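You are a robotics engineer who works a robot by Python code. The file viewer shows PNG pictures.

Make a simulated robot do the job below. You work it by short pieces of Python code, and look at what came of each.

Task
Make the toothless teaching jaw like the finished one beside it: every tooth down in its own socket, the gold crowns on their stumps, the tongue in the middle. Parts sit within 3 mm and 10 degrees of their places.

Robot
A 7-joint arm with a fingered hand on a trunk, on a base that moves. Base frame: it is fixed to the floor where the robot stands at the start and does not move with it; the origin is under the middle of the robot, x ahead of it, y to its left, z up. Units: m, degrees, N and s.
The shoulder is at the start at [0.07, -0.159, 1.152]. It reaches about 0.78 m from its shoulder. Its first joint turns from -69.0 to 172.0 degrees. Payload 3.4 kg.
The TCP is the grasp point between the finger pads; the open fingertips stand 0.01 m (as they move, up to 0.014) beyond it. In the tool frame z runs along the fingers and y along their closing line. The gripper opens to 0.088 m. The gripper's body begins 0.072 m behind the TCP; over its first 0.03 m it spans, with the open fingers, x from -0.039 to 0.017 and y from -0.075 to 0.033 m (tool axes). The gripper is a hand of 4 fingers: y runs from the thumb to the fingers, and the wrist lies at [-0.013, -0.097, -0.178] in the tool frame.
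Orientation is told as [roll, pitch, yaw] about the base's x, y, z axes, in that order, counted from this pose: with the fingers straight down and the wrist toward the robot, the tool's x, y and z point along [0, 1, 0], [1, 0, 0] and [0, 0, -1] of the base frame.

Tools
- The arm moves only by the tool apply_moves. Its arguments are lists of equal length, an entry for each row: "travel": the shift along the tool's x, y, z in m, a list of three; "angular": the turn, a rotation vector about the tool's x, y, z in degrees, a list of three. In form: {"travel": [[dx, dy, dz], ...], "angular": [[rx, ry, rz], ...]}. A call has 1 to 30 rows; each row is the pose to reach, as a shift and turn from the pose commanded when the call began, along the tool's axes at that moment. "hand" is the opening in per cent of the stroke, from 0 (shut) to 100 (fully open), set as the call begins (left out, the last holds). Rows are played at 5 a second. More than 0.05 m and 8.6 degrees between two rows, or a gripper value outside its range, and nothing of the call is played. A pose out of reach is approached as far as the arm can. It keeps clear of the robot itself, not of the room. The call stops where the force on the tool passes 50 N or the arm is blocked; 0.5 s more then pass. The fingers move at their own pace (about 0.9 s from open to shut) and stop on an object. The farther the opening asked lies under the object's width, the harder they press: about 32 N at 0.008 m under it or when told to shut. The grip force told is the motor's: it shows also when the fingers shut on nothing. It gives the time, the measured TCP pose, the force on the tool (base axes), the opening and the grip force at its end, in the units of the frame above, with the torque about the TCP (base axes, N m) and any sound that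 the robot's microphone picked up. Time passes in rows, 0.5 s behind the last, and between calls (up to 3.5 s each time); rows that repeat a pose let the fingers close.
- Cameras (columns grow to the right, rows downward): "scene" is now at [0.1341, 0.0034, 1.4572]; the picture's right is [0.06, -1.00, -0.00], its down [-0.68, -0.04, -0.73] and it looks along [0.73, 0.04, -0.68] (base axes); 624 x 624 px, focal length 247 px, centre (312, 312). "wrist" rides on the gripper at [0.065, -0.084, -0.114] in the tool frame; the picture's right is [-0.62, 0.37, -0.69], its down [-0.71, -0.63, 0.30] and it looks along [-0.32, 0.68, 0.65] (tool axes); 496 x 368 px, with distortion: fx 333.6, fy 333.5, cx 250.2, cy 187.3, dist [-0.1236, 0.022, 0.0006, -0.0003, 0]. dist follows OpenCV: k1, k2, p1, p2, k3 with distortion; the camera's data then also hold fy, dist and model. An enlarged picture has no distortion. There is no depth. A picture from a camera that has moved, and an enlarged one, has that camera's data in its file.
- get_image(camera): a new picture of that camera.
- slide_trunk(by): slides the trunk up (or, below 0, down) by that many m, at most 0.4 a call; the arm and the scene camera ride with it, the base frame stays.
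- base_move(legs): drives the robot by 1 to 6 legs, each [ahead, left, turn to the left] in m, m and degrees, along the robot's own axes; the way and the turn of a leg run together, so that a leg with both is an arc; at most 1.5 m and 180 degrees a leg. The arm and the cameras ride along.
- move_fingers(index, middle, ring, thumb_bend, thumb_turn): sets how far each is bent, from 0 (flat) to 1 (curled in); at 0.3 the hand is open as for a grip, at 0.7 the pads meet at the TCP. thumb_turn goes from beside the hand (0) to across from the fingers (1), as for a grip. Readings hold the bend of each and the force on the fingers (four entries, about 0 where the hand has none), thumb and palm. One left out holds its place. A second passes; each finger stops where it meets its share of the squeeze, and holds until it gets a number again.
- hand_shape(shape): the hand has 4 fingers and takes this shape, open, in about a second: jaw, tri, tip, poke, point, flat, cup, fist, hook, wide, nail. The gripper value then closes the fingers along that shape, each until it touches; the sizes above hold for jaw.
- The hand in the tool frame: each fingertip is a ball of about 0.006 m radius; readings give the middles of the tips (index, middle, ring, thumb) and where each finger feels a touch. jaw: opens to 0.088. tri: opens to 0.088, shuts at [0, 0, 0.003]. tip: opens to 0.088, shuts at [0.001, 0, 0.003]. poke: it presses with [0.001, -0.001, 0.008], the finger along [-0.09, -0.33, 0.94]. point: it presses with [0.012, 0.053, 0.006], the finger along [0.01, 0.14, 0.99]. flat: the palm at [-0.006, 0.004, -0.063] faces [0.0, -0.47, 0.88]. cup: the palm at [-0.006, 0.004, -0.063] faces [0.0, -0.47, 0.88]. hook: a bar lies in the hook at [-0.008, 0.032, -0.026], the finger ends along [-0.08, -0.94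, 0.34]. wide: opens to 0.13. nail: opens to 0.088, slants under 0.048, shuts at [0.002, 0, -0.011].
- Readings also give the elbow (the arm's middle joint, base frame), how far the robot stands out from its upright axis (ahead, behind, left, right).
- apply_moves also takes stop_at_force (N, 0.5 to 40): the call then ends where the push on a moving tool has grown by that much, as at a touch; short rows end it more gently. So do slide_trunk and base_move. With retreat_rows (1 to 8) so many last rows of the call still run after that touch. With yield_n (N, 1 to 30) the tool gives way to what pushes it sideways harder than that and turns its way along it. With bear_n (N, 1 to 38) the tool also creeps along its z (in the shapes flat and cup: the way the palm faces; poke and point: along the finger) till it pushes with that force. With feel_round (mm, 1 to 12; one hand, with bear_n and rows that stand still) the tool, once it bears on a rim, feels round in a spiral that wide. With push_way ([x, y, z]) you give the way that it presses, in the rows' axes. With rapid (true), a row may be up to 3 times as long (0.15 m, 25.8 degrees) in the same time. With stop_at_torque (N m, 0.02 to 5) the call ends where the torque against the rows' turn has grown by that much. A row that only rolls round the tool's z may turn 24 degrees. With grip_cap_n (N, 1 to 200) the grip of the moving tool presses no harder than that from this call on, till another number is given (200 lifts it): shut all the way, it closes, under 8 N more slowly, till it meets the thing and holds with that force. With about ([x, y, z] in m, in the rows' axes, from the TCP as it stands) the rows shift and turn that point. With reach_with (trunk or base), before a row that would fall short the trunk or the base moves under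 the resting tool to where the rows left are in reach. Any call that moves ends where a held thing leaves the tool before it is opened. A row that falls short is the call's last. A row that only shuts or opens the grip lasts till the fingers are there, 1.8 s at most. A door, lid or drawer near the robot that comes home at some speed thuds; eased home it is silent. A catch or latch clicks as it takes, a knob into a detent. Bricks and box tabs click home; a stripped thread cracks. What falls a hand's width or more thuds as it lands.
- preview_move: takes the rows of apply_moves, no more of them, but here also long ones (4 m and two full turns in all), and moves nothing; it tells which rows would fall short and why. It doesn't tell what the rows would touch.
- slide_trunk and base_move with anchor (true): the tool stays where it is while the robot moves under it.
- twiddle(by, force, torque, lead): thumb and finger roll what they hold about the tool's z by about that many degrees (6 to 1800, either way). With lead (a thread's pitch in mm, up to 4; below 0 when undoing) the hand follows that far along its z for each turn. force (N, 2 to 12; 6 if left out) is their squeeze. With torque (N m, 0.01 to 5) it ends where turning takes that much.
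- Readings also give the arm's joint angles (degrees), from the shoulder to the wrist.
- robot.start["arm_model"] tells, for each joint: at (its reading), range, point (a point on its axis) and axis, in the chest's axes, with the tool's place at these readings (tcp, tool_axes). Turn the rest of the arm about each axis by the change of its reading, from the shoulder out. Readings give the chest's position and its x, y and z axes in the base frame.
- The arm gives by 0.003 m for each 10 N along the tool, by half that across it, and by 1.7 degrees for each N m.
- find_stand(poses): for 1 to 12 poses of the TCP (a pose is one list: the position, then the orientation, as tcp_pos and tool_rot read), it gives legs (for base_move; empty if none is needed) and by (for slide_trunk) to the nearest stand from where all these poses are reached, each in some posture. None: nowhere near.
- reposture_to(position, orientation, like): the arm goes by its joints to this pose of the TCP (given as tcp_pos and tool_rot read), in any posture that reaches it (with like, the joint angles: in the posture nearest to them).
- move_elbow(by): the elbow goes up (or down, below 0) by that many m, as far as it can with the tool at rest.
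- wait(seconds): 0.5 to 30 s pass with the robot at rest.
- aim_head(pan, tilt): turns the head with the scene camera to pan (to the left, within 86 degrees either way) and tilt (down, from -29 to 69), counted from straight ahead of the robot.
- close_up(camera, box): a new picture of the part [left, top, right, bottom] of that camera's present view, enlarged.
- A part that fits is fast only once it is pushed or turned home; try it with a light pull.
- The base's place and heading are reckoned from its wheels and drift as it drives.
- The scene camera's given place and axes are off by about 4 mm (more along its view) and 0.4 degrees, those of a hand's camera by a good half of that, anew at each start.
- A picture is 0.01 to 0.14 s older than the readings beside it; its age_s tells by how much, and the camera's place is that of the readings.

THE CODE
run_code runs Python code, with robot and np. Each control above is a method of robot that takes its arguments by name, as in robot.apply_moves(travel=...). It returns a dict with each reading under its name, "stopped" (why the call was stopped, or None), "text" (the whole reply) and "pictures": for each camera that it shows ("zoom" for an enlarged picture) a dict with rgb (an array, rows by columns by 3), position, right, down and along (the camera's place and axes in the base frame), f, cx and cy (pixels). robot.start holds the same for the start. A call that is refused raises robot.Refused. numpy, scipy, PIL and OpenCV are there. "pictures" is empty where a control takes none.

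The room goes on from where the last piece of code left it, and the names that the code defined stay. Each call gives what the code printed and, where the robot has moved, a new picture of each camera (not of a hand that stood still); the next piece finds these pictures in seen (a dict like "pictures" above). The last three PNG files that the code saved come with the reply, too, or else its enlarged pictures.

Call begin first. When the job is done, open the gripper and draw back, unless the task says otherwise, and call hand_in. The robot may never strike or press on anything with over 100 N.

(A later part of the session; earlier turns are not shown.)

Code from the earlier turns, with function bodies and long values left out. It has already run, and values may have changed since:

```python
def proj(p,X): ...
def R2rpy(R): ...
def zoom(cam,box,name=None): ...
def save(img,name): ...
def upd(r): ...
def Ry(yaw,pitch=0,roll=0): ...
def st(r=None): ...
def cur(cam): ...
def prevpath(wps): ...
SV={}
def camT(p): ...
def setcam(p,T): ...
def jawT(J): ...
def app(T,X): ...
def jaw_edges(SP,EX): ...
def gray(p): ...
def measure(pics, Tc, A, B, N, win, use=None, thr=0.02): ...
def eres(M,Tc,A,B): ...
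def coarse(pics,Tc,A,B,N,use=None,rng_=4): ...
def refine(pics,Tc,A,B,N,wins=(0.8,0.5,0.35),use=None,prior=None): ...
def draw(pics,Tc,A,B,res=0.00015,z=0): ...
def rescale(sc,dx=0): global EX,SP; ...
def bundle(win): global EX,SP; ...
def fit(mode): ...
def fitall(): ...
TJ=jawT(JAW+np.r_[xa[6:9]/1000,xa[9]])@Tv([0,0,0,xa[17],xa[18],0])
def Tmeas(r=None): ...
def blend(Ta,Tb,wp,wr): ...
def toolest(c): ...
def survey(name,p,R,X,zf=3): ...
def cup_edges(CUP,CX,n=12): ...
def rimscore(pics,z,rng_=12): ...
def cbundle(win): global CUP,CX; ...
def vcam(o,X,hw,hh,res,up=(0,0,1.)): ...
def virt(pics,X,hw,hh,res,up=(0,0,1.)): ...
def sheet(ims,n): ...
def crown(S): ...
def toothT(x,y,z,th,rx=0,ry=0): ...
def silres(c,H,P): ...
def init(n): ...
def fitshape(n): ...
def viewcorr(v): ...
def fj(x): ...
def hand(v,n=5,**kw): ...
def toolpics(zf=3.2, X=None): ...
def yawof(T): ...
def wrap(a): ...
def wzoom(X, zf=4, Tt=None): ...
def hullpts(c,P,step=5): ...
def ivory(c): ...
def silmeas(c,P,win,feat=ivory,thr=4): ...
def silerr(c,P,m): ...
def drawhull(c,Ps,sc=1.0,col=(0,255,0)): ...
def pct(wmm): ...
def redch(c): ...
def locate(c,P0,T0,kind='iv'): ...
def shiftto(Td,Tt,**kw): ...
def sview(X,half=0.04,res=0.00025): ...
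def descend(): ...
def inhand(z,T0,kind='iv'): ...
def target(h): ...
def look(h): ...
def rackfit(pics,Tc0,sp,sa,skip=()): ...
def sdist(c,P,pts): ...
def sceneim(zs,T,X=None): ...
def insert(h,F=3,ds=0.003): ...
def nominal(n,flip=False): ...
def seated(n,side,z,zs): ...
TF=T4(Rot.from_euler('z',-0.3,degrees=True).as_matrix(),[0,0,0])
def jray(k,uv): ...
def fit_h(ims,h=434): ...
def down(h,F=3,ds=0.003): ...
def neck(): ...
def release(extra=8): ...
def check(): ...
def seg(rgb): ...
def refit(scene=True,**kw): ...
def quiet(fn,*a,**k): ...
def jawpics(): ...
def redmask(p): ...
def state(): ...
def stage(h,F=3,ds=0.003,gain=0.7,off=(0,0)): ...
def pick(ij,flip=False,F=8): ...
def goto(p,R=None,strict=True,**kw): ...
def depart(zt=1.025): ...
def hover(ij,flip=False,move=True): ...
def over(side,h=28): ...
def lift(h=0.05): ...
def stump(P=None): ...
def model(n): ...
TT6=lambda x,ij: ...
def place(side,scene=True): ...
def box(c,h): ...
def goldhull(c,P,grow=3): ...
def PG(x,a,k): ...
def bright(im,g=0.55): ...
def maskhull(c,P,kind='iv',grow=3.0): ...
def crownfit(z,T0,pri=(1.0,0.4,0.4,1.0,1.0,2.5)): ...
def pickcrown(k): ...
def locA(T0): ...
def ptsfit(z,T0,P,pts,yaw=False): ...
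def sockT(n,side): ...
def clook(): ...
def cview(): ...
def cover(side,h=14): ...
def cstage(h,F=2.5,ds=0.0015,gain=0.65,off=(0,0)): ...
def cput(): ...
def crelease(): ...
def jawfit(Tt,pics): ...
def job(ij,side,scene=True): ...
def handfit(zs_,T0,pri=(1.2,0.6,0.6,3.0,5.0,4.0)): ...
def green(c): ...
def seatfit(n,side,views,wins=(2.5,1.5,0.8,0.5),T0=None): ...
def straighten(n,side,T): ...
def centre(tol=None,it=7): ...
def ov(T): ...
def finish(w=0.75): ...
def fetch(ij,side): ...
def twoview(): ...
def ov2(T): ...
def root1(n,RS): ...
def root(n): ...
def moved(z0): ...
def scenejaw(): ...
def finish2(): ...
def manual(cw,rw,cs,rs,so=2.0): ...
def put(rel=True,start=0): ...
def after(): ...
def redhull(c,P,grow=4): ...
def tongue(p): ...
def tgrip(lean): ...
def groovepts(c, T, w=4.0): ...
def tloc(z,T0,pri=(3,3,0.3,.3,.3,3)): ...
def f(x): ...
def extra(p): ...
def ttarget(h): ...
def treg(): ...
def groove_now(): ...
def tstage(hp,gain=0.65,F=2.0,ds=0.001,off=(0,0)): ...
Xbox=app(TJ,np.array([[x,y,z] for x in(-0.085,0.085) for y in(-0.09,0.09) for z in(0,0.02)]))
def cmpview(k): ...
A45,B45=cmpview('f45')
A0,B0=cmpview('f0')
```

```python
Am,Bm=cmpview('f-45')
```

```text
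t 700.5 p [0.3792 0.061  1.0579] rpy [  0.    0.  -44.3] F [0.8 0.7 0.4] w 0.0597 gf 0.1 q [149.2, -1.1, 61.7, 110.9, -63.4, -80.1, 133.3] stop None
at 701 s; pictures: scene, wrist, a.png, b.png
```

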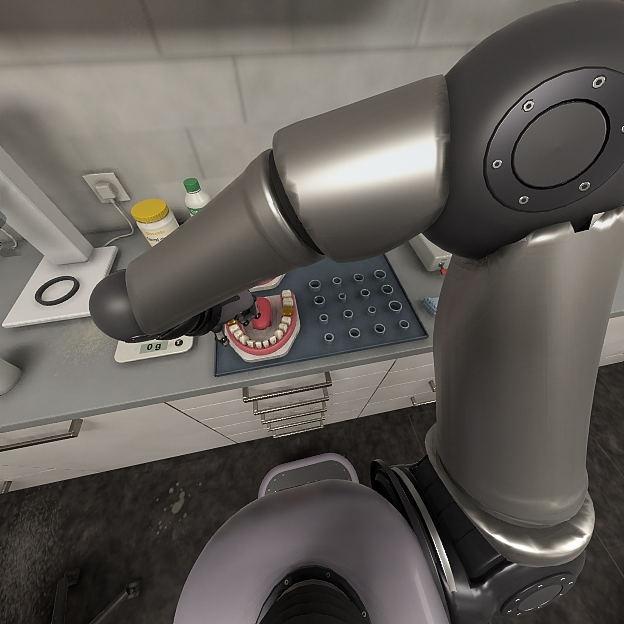

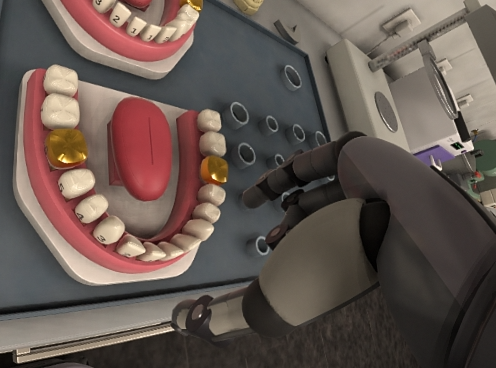

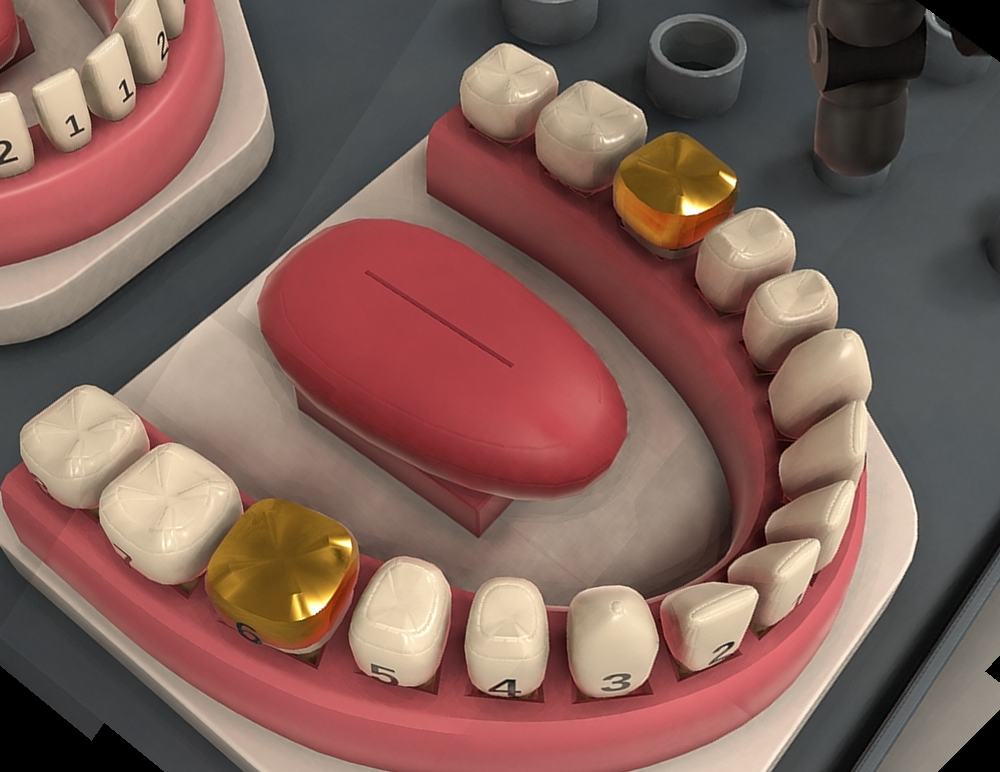

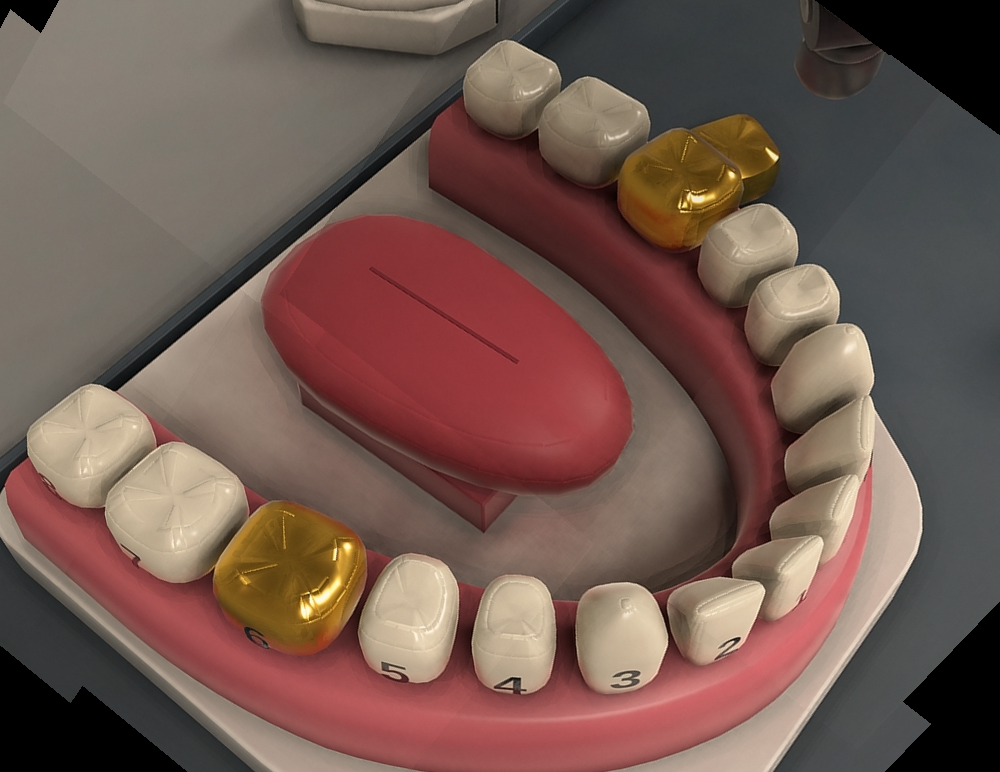

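```python
import cv2
from scipy.optimize import least_squares
pairs=[(A45,B45),(A0,B0),(Am,Bm)]
def gimg(c):
    g=np.log(c['rgb'][...,1].astype(np.float32)+15);g=cv2.GaussianBlur(g,(0,0),1.2)
    gx=cv2.Sobel(g,cv2.CV_32F,1,0);gy=cv2.Sobel(g,cv2.CV_32F,0,1);m=np.sqrt(gx**2+gy**2)+0.15
    return np.dstack([gx/m,gy/m])
G=[(gimg(a),gimg(b)) for a,b in pairs]
def match(i,X,hw=34,sr=18):
    a,b=pairs[i];ga,gb=G[i]
    u,v=np.round(proj(a,X)[0]).astype(int)
    if min(u,v)<hw+sr or u>1000-hw-sr or v>772-hw-sr:
        u=int(np.clip(u,hw+sr,1000-hw-sr-1));v=int(np.clip(v,hw+sr,772-hw-sr-1))
    t=ga[v-hw:v+hw,u-hw:u+hw];s=gb[v-hw-sr:v+hw+sr,u-hw-sr:u+hw+sr]
    m=cv2.matchTemplate(np.ascontiguousarray(s),np.ascontiguousarray(t),cv2.TM_CCOEFF_NORMED)
    j,k=np.unravel_index(m.argmax(),m.shape)
    dj=dk=0
    if 0<j<2*sr and 0<k<2*sr:
        dj=0.5*(m[j-1,k]-m[j+1,k])/(m[j-1,k]-2*m[j,k]+m[j+1,k]);dk=0.5*(m[j,k-1]-m[j,k+1])/(m[j,k-1]-2*m[j,k]+m[j,k+1])
    return np.array([k+dk-sr,j+dj-sr]),m.max()
# per-view residual between plain TF mapping and the picture: use fixed features
print([ (n,model(n)[:,2].min().round(4),model(n)[:,2].max().round(4)) for n in range(1,10)])
for i,(a,b) in enumerate(pairs):
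    print(i,(app(np.linalg.inv(TF),[b['position']])[0]-a['position'])*1000)
```

```text
[(1, np.float64(0.0), np.float64(0.0219)), (2, np.float64(0.0), np.float64(0.0236)), (3, np.float64(0.0), np.float64(0.0251)), (4, np.float64(0.0), np.float64(0.0208)), (5, np.float64(0.0), np.float64(0.0191)), (6, np.float64(0.0033), np.float64(0.013)), (7, np.float64(0.0), np.float64(0.0165)), (8, np.float64(0.0), np.float64(0.0159)), (9, np.float64(0.0), np.float64(0.0156))]
0 [ 1.577  -0.1277  0.2061]
1 [ 0.1495 -0.3501  1.026 ]
2 [-0.0295 -0.1009  0.8662]
at 701 s; pictures: none, as the robot has not moved
```

```python
TFi=np.linalg.inv(TF)
def J(p): return app(TJ,[np.array(p)/1000])[0]
# fixed features picked in my pictures: back-project to approximate heights
def backp(c,uv,z):
    d=c['along']+(uv[0]-c['cx'])/c['f']*c['right']+(uv[1]-c['cy'])/c['f']*c['down']
    return c['position']+d*(z-c['position'][2])/d[2]
zg=TJ[2,3]
fixed=[[((520,178),-.022),((540,522),-.022),((290,540),-.02),((120,620),-.022),((745,735),-.015),((420,260),-.022),((830,715),-.022)],
       [((278,205),-.022),((672,205),-.022),((408,485),-.022),((595,470),-.022),((115,570),-.022),((880,510),-.022),((330,560),-.02),((660,550),-.02)],
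       [((430,185),-.022),((480,530),-.022),((300,402),-.022),((910,540),-.022),((730,480),-.02),((600,315),-.02),((115,630),-.022)]]
off=[]
for i,(a,b) in enumerate(pairs):
    rows=[]
    for uv,dz in fixed[i]:
        X=backp(a,uv,zg+dz);d,q=match(i,X,hw=26,sr=14)
        pred=proj(b,app(TF,[X]))[0]-proj(a,X)[0]
        rows.append(d-pred);print(i,uv,d.round(1),(d-pred).round(1),round(float(q),2))
    off.append(np.median(rows,0))
print(off)
def offs(X,hw=34):
    ms=[match(i,X,hw) for i in range(3)]
    def f(v): return np.concatenate([proj(b,app(TF,[X-v/1000]))[0]+off[i]-proj(a,X)[0]-ms[i][0] for i,(a,b) in enumerate(pairs)])
    s=least_squares(f,np.zeros(3));return (TJ[:3,:3].T@s.x).round(1),np.abs(s.fun).max().round(1),[round(float(m[1]),2) for m in ms]
for side in (1,-1):
    for n in (1,2,3,4,5,9,7,8):
        try:
            T=sockT(n,side);X=app(T,[[0,0,model(n)[:,2].max()*0.8]])[0]
            print(side,n,*offs(X,44))
        except Exception as e: print(side,n,e)
for p in ([37,0,12],[-4.5,0,12],[-25,0,5]): print('tongue',p,*offs(J(p),40))
```

```text
0 (520, 178) [-1.5  2.4] [-3.7  3.3] 0.94
0 (540, 522) [-0.8  4.6] [-0.1  4.5] 0.93
0 (290, 540) [-2.2  6.5] [-1.6  7.9] 0.82
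0 (120, 620) [-2.1  8.2] [-1.3 10.7] 0.75
0 (745, 735) [0.8 5.9] [3.5 4. ] 0.95
0 (420, 260) [ 2.3 -0.8] [0.8 0.4] 0.95
0 (830, 715) [ 13. -11.] [ 15.3 -13.3] 0.87
1 (278, 205) [3.3 2.1] [2.9 3.2] 0.67
1 (672, 205) [3.2 1.1] [2.4 1.6] 0.75
1 (408, 485) [5.2 2. ] [5.3 2.3] 0.82
1 (595, 470) [5.7 0.6] [5.8 0.6] 0.91
1 (115, 570) [6.9 3.1] [7.  3.8] 0.9
1 (880, 510) [ 6.  -1.6] [ 6.1 -2.2] 0.92
1 (330, 560) [9.2 5.8] [9.4 6.2] 0.8
1 (660, 550) [5.8 0.8] [6.2 0.5] 0.81
2 (430, 185) [ 2.6 -4.9] [ 2.5 -4.2] 0.89
2 (480, 530) [ 5.  -5.3] [ 5.1 -5.2] 0.93
2 (300, 402) [ 3.7 -3.6] [ 3.7 -3.3] 0.87
2 (910, 540) [ 5.  -6.7] [ 5.1 -6.9] 0.94
2 (730, 480) [ 2.9 -9.7] [ 3.  -9.7] 0.87
2 (600, 315) [ 1.1 -8.1] [ 1.  -7.8] 0.88
2 (115, 630) [14  4] [13.9  4.2] 0.96
[array([-0.1171,  3.9749]), array([5.9595, 1.9326]), array([ 3.7237, -5.2448])]
1 1 [0.1 0.4 0.4] 2.1 [0.83, 0.77, 0.83]
1 2 [0.3 0.6 0.4] 1.9 [0.89, 0.82, 0.8]
1 3 [0.9 0.5 0.4] 1.5 [0.84, 0.85, 0.79]
1 4 [0.9 0.3 0.4] 1.3 [0.86, 0.91, 0.88]
1 5 [1.  0.5 0.3] 1.2 [0.84, 0.91, 0.9]
1 9 [ 1.5 -0.9 -0.7] 1.1 [0.34, 0.45, 0.41]
1 7 [ 1.  -0.2  0.2] 0.9 [0.79, 0.83, 0.76]
1 8 [ 1.3 -0.2  0.1] 0.8 [0.87, 0.89, 0.85]
-1 1 [0.  0.6 0.3] 1.8 [0.75, 0.84, 0.76]
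-1 2 [0.2 0.8 0.6] 0.9 [0.59, 0.76, 0.85]
-1 3 [-0.4  0.5  0.7] 1.6 [0.9, 0.93, 0.91]
-1 4 [-0.6  0.4  0.8] 1.6 [0.92, 0.95, 0.93]
-1 5 [-0.5  0.3  0.9] 1.4 [0.85, 0.86, 0.76]
-1 9 [-0.5  0.6  0.7] 1.6 [0.4, 0.4, 0.38]
-1 7 [-0.5  0.1  0.9] 1.3 [0.91, 0.92, 0.86]
-1 8 [-0.3 -0.4  0.8] 1.3 [0.9, 0.89, 0.76]
tongue [37, 0, 12] [ 0.6 -0.7 -0.5] 0.8 [0.72, 0.67, 0.69]
tongue [-4.5, 0, 12] [ 0.5 -0.3 -0.4] 1.7 [0.79, 0.63, 0.75]
tongue [-25, 0, 5] [ 0.5 -0.2 -0.1] 1.0 [0.9, 0.85, 0.86]
at 701 s; pictures: none, as the robot has not moved
```

```python
ims=[]
def crownlook(side):
    X=app(sockT(9,side),[[0,0,0.005]])[0]
    c=cur('wrist');u,v=proj(c,X)[0]
    z=zoom('wrist',[u-45,v-33.4,u+45,v+33.4])
    return virt([z],X,0.022,0.018,0.00009)['rgb'].astype(np.uint8)
ims+= [crownlook(1),crownlook(-1)]
r=goto(np.array([0.43,-0.13,1.08]),Ry(35),via=[(np.array([0.40,-0.02,1.075]),Ry(0))],hold=2);st()
for s in (1,-1):
    try: ims.append(crownlook(s))
    except Exception as e: print(e);ims.append(np.zeros_like(ims[0]))
save(np.vstack([np.hstack(ims[:2]),np.hstack(ims[2:])]),'a')
```

```text
t 703.7 p [ 0.4318 -0.1304  1.081 ] rpy [-0.2 -0.2 35. ] F [-0.2  0.4 -0.7] w 0.0597 gf 0.0 q [149.7, 67.2, 47.6, 126.5, -77.6, -54.6, 20.0] stop None
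-14.48225981200337 is not a number from 0 to 368
at 704 s; pictures: scene, wrist, a.png
```

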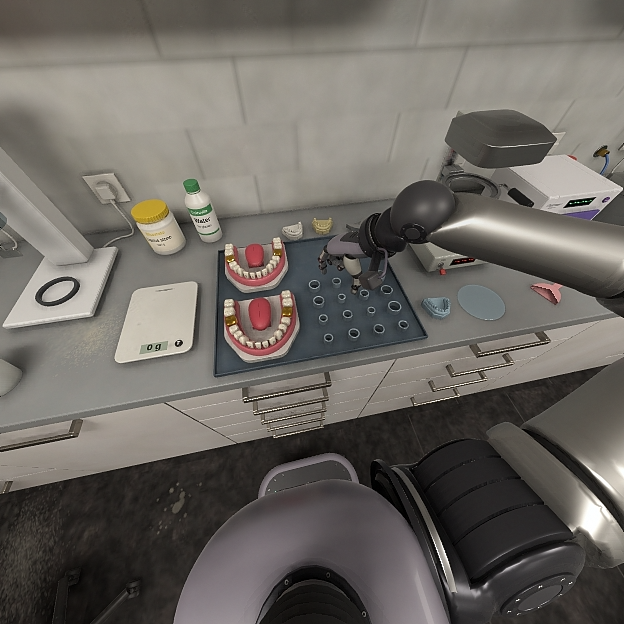

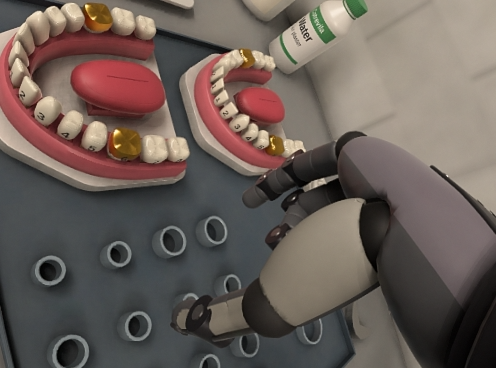

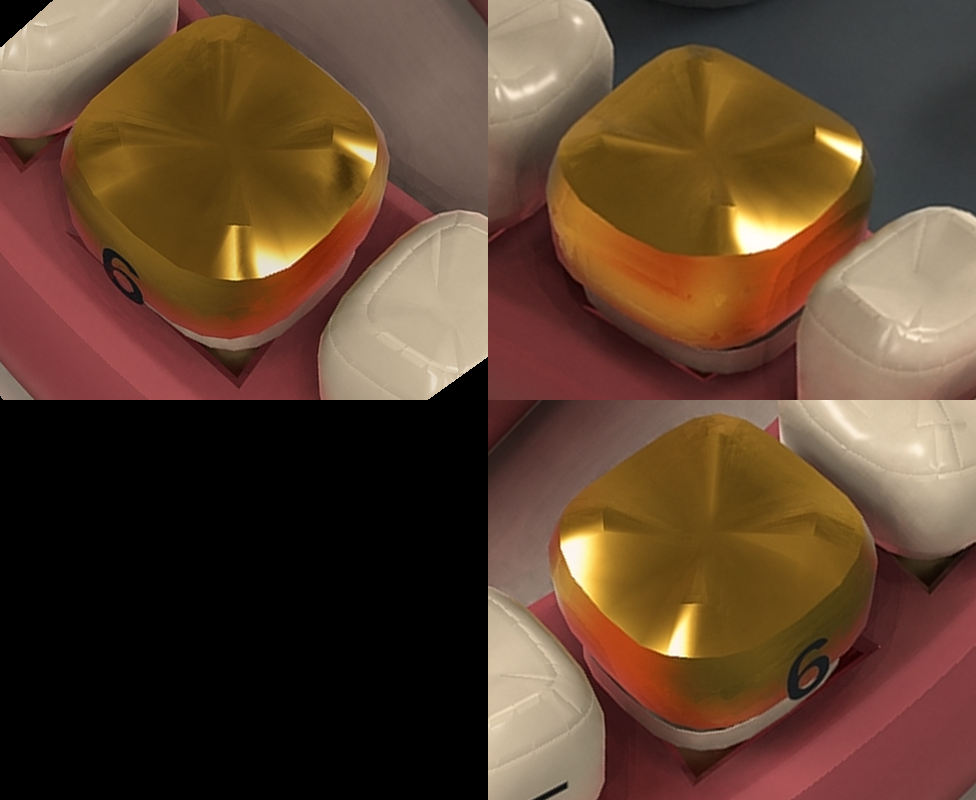

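```python
hand(100,n=5)
tgt=np.array([0.38,-0.24,1.13]);print(prevpath([(tgt,Ry(10))]))
r=goto(tgt,Ry(10),strict=False);st()
r=upd(robot.wait(seconds=3));st()
c=cur('scene');u,v=proj(c,(TJ[:3,3]+(TF@TJ)[:3,3])/2)[0]
z=zoom('scene',[u-75,v-72,u+75,v+78]);save(z['rgb'],'a')
save(robot.start['pictures']['scene']['rgb'],'b')
```

```text
every row is in reach
t 711.8 p [ 0.3821 -0.2381  1.129 ] rpy [ 0.2  0.4 10.2] F [-0.7  0.2  1. ] w 0.0829 gf 0.0 q [160.0, 88.7, 57.6, 130.0, -84.2, -86.6, 32.8] stop None
t 714.8 p [ 0.382  -0.2383  1.129 ] rpy [ 0.1  0.4 10.2] F [ 0.5 -0.6  0.8] w 0.0829 gf 0.2 q [159.9, 88.6, 57.5, 130.0, -84.2, -86.6, 32.8] stop None
at 715 s; pictures: scene, wrist, a.png, b.png
```

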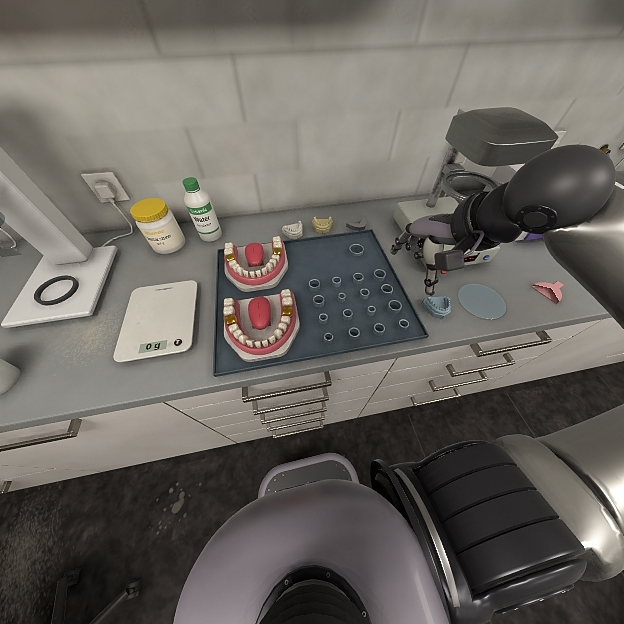

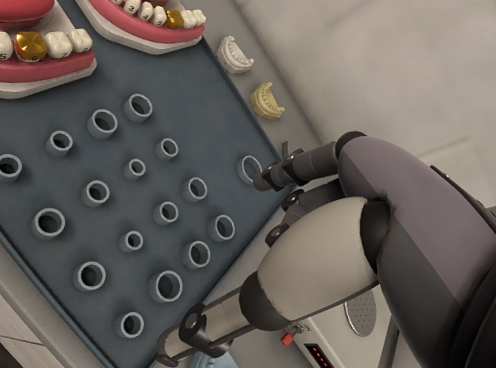

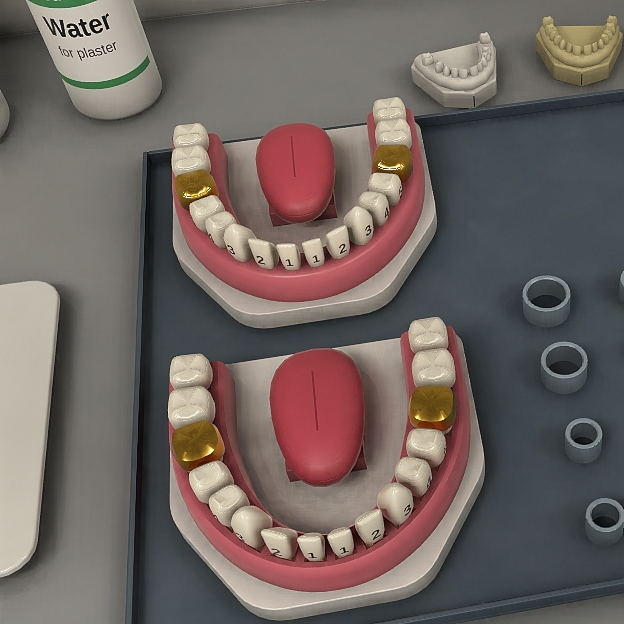

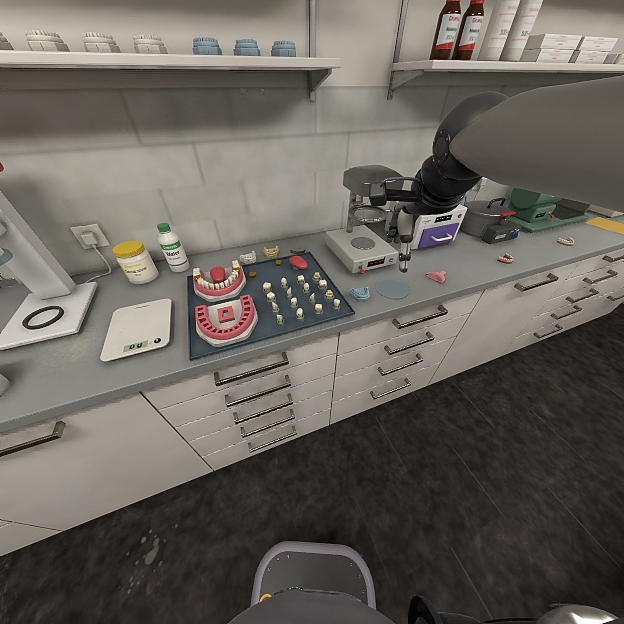

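Request:
hand_in()

```text
Handed in.
```

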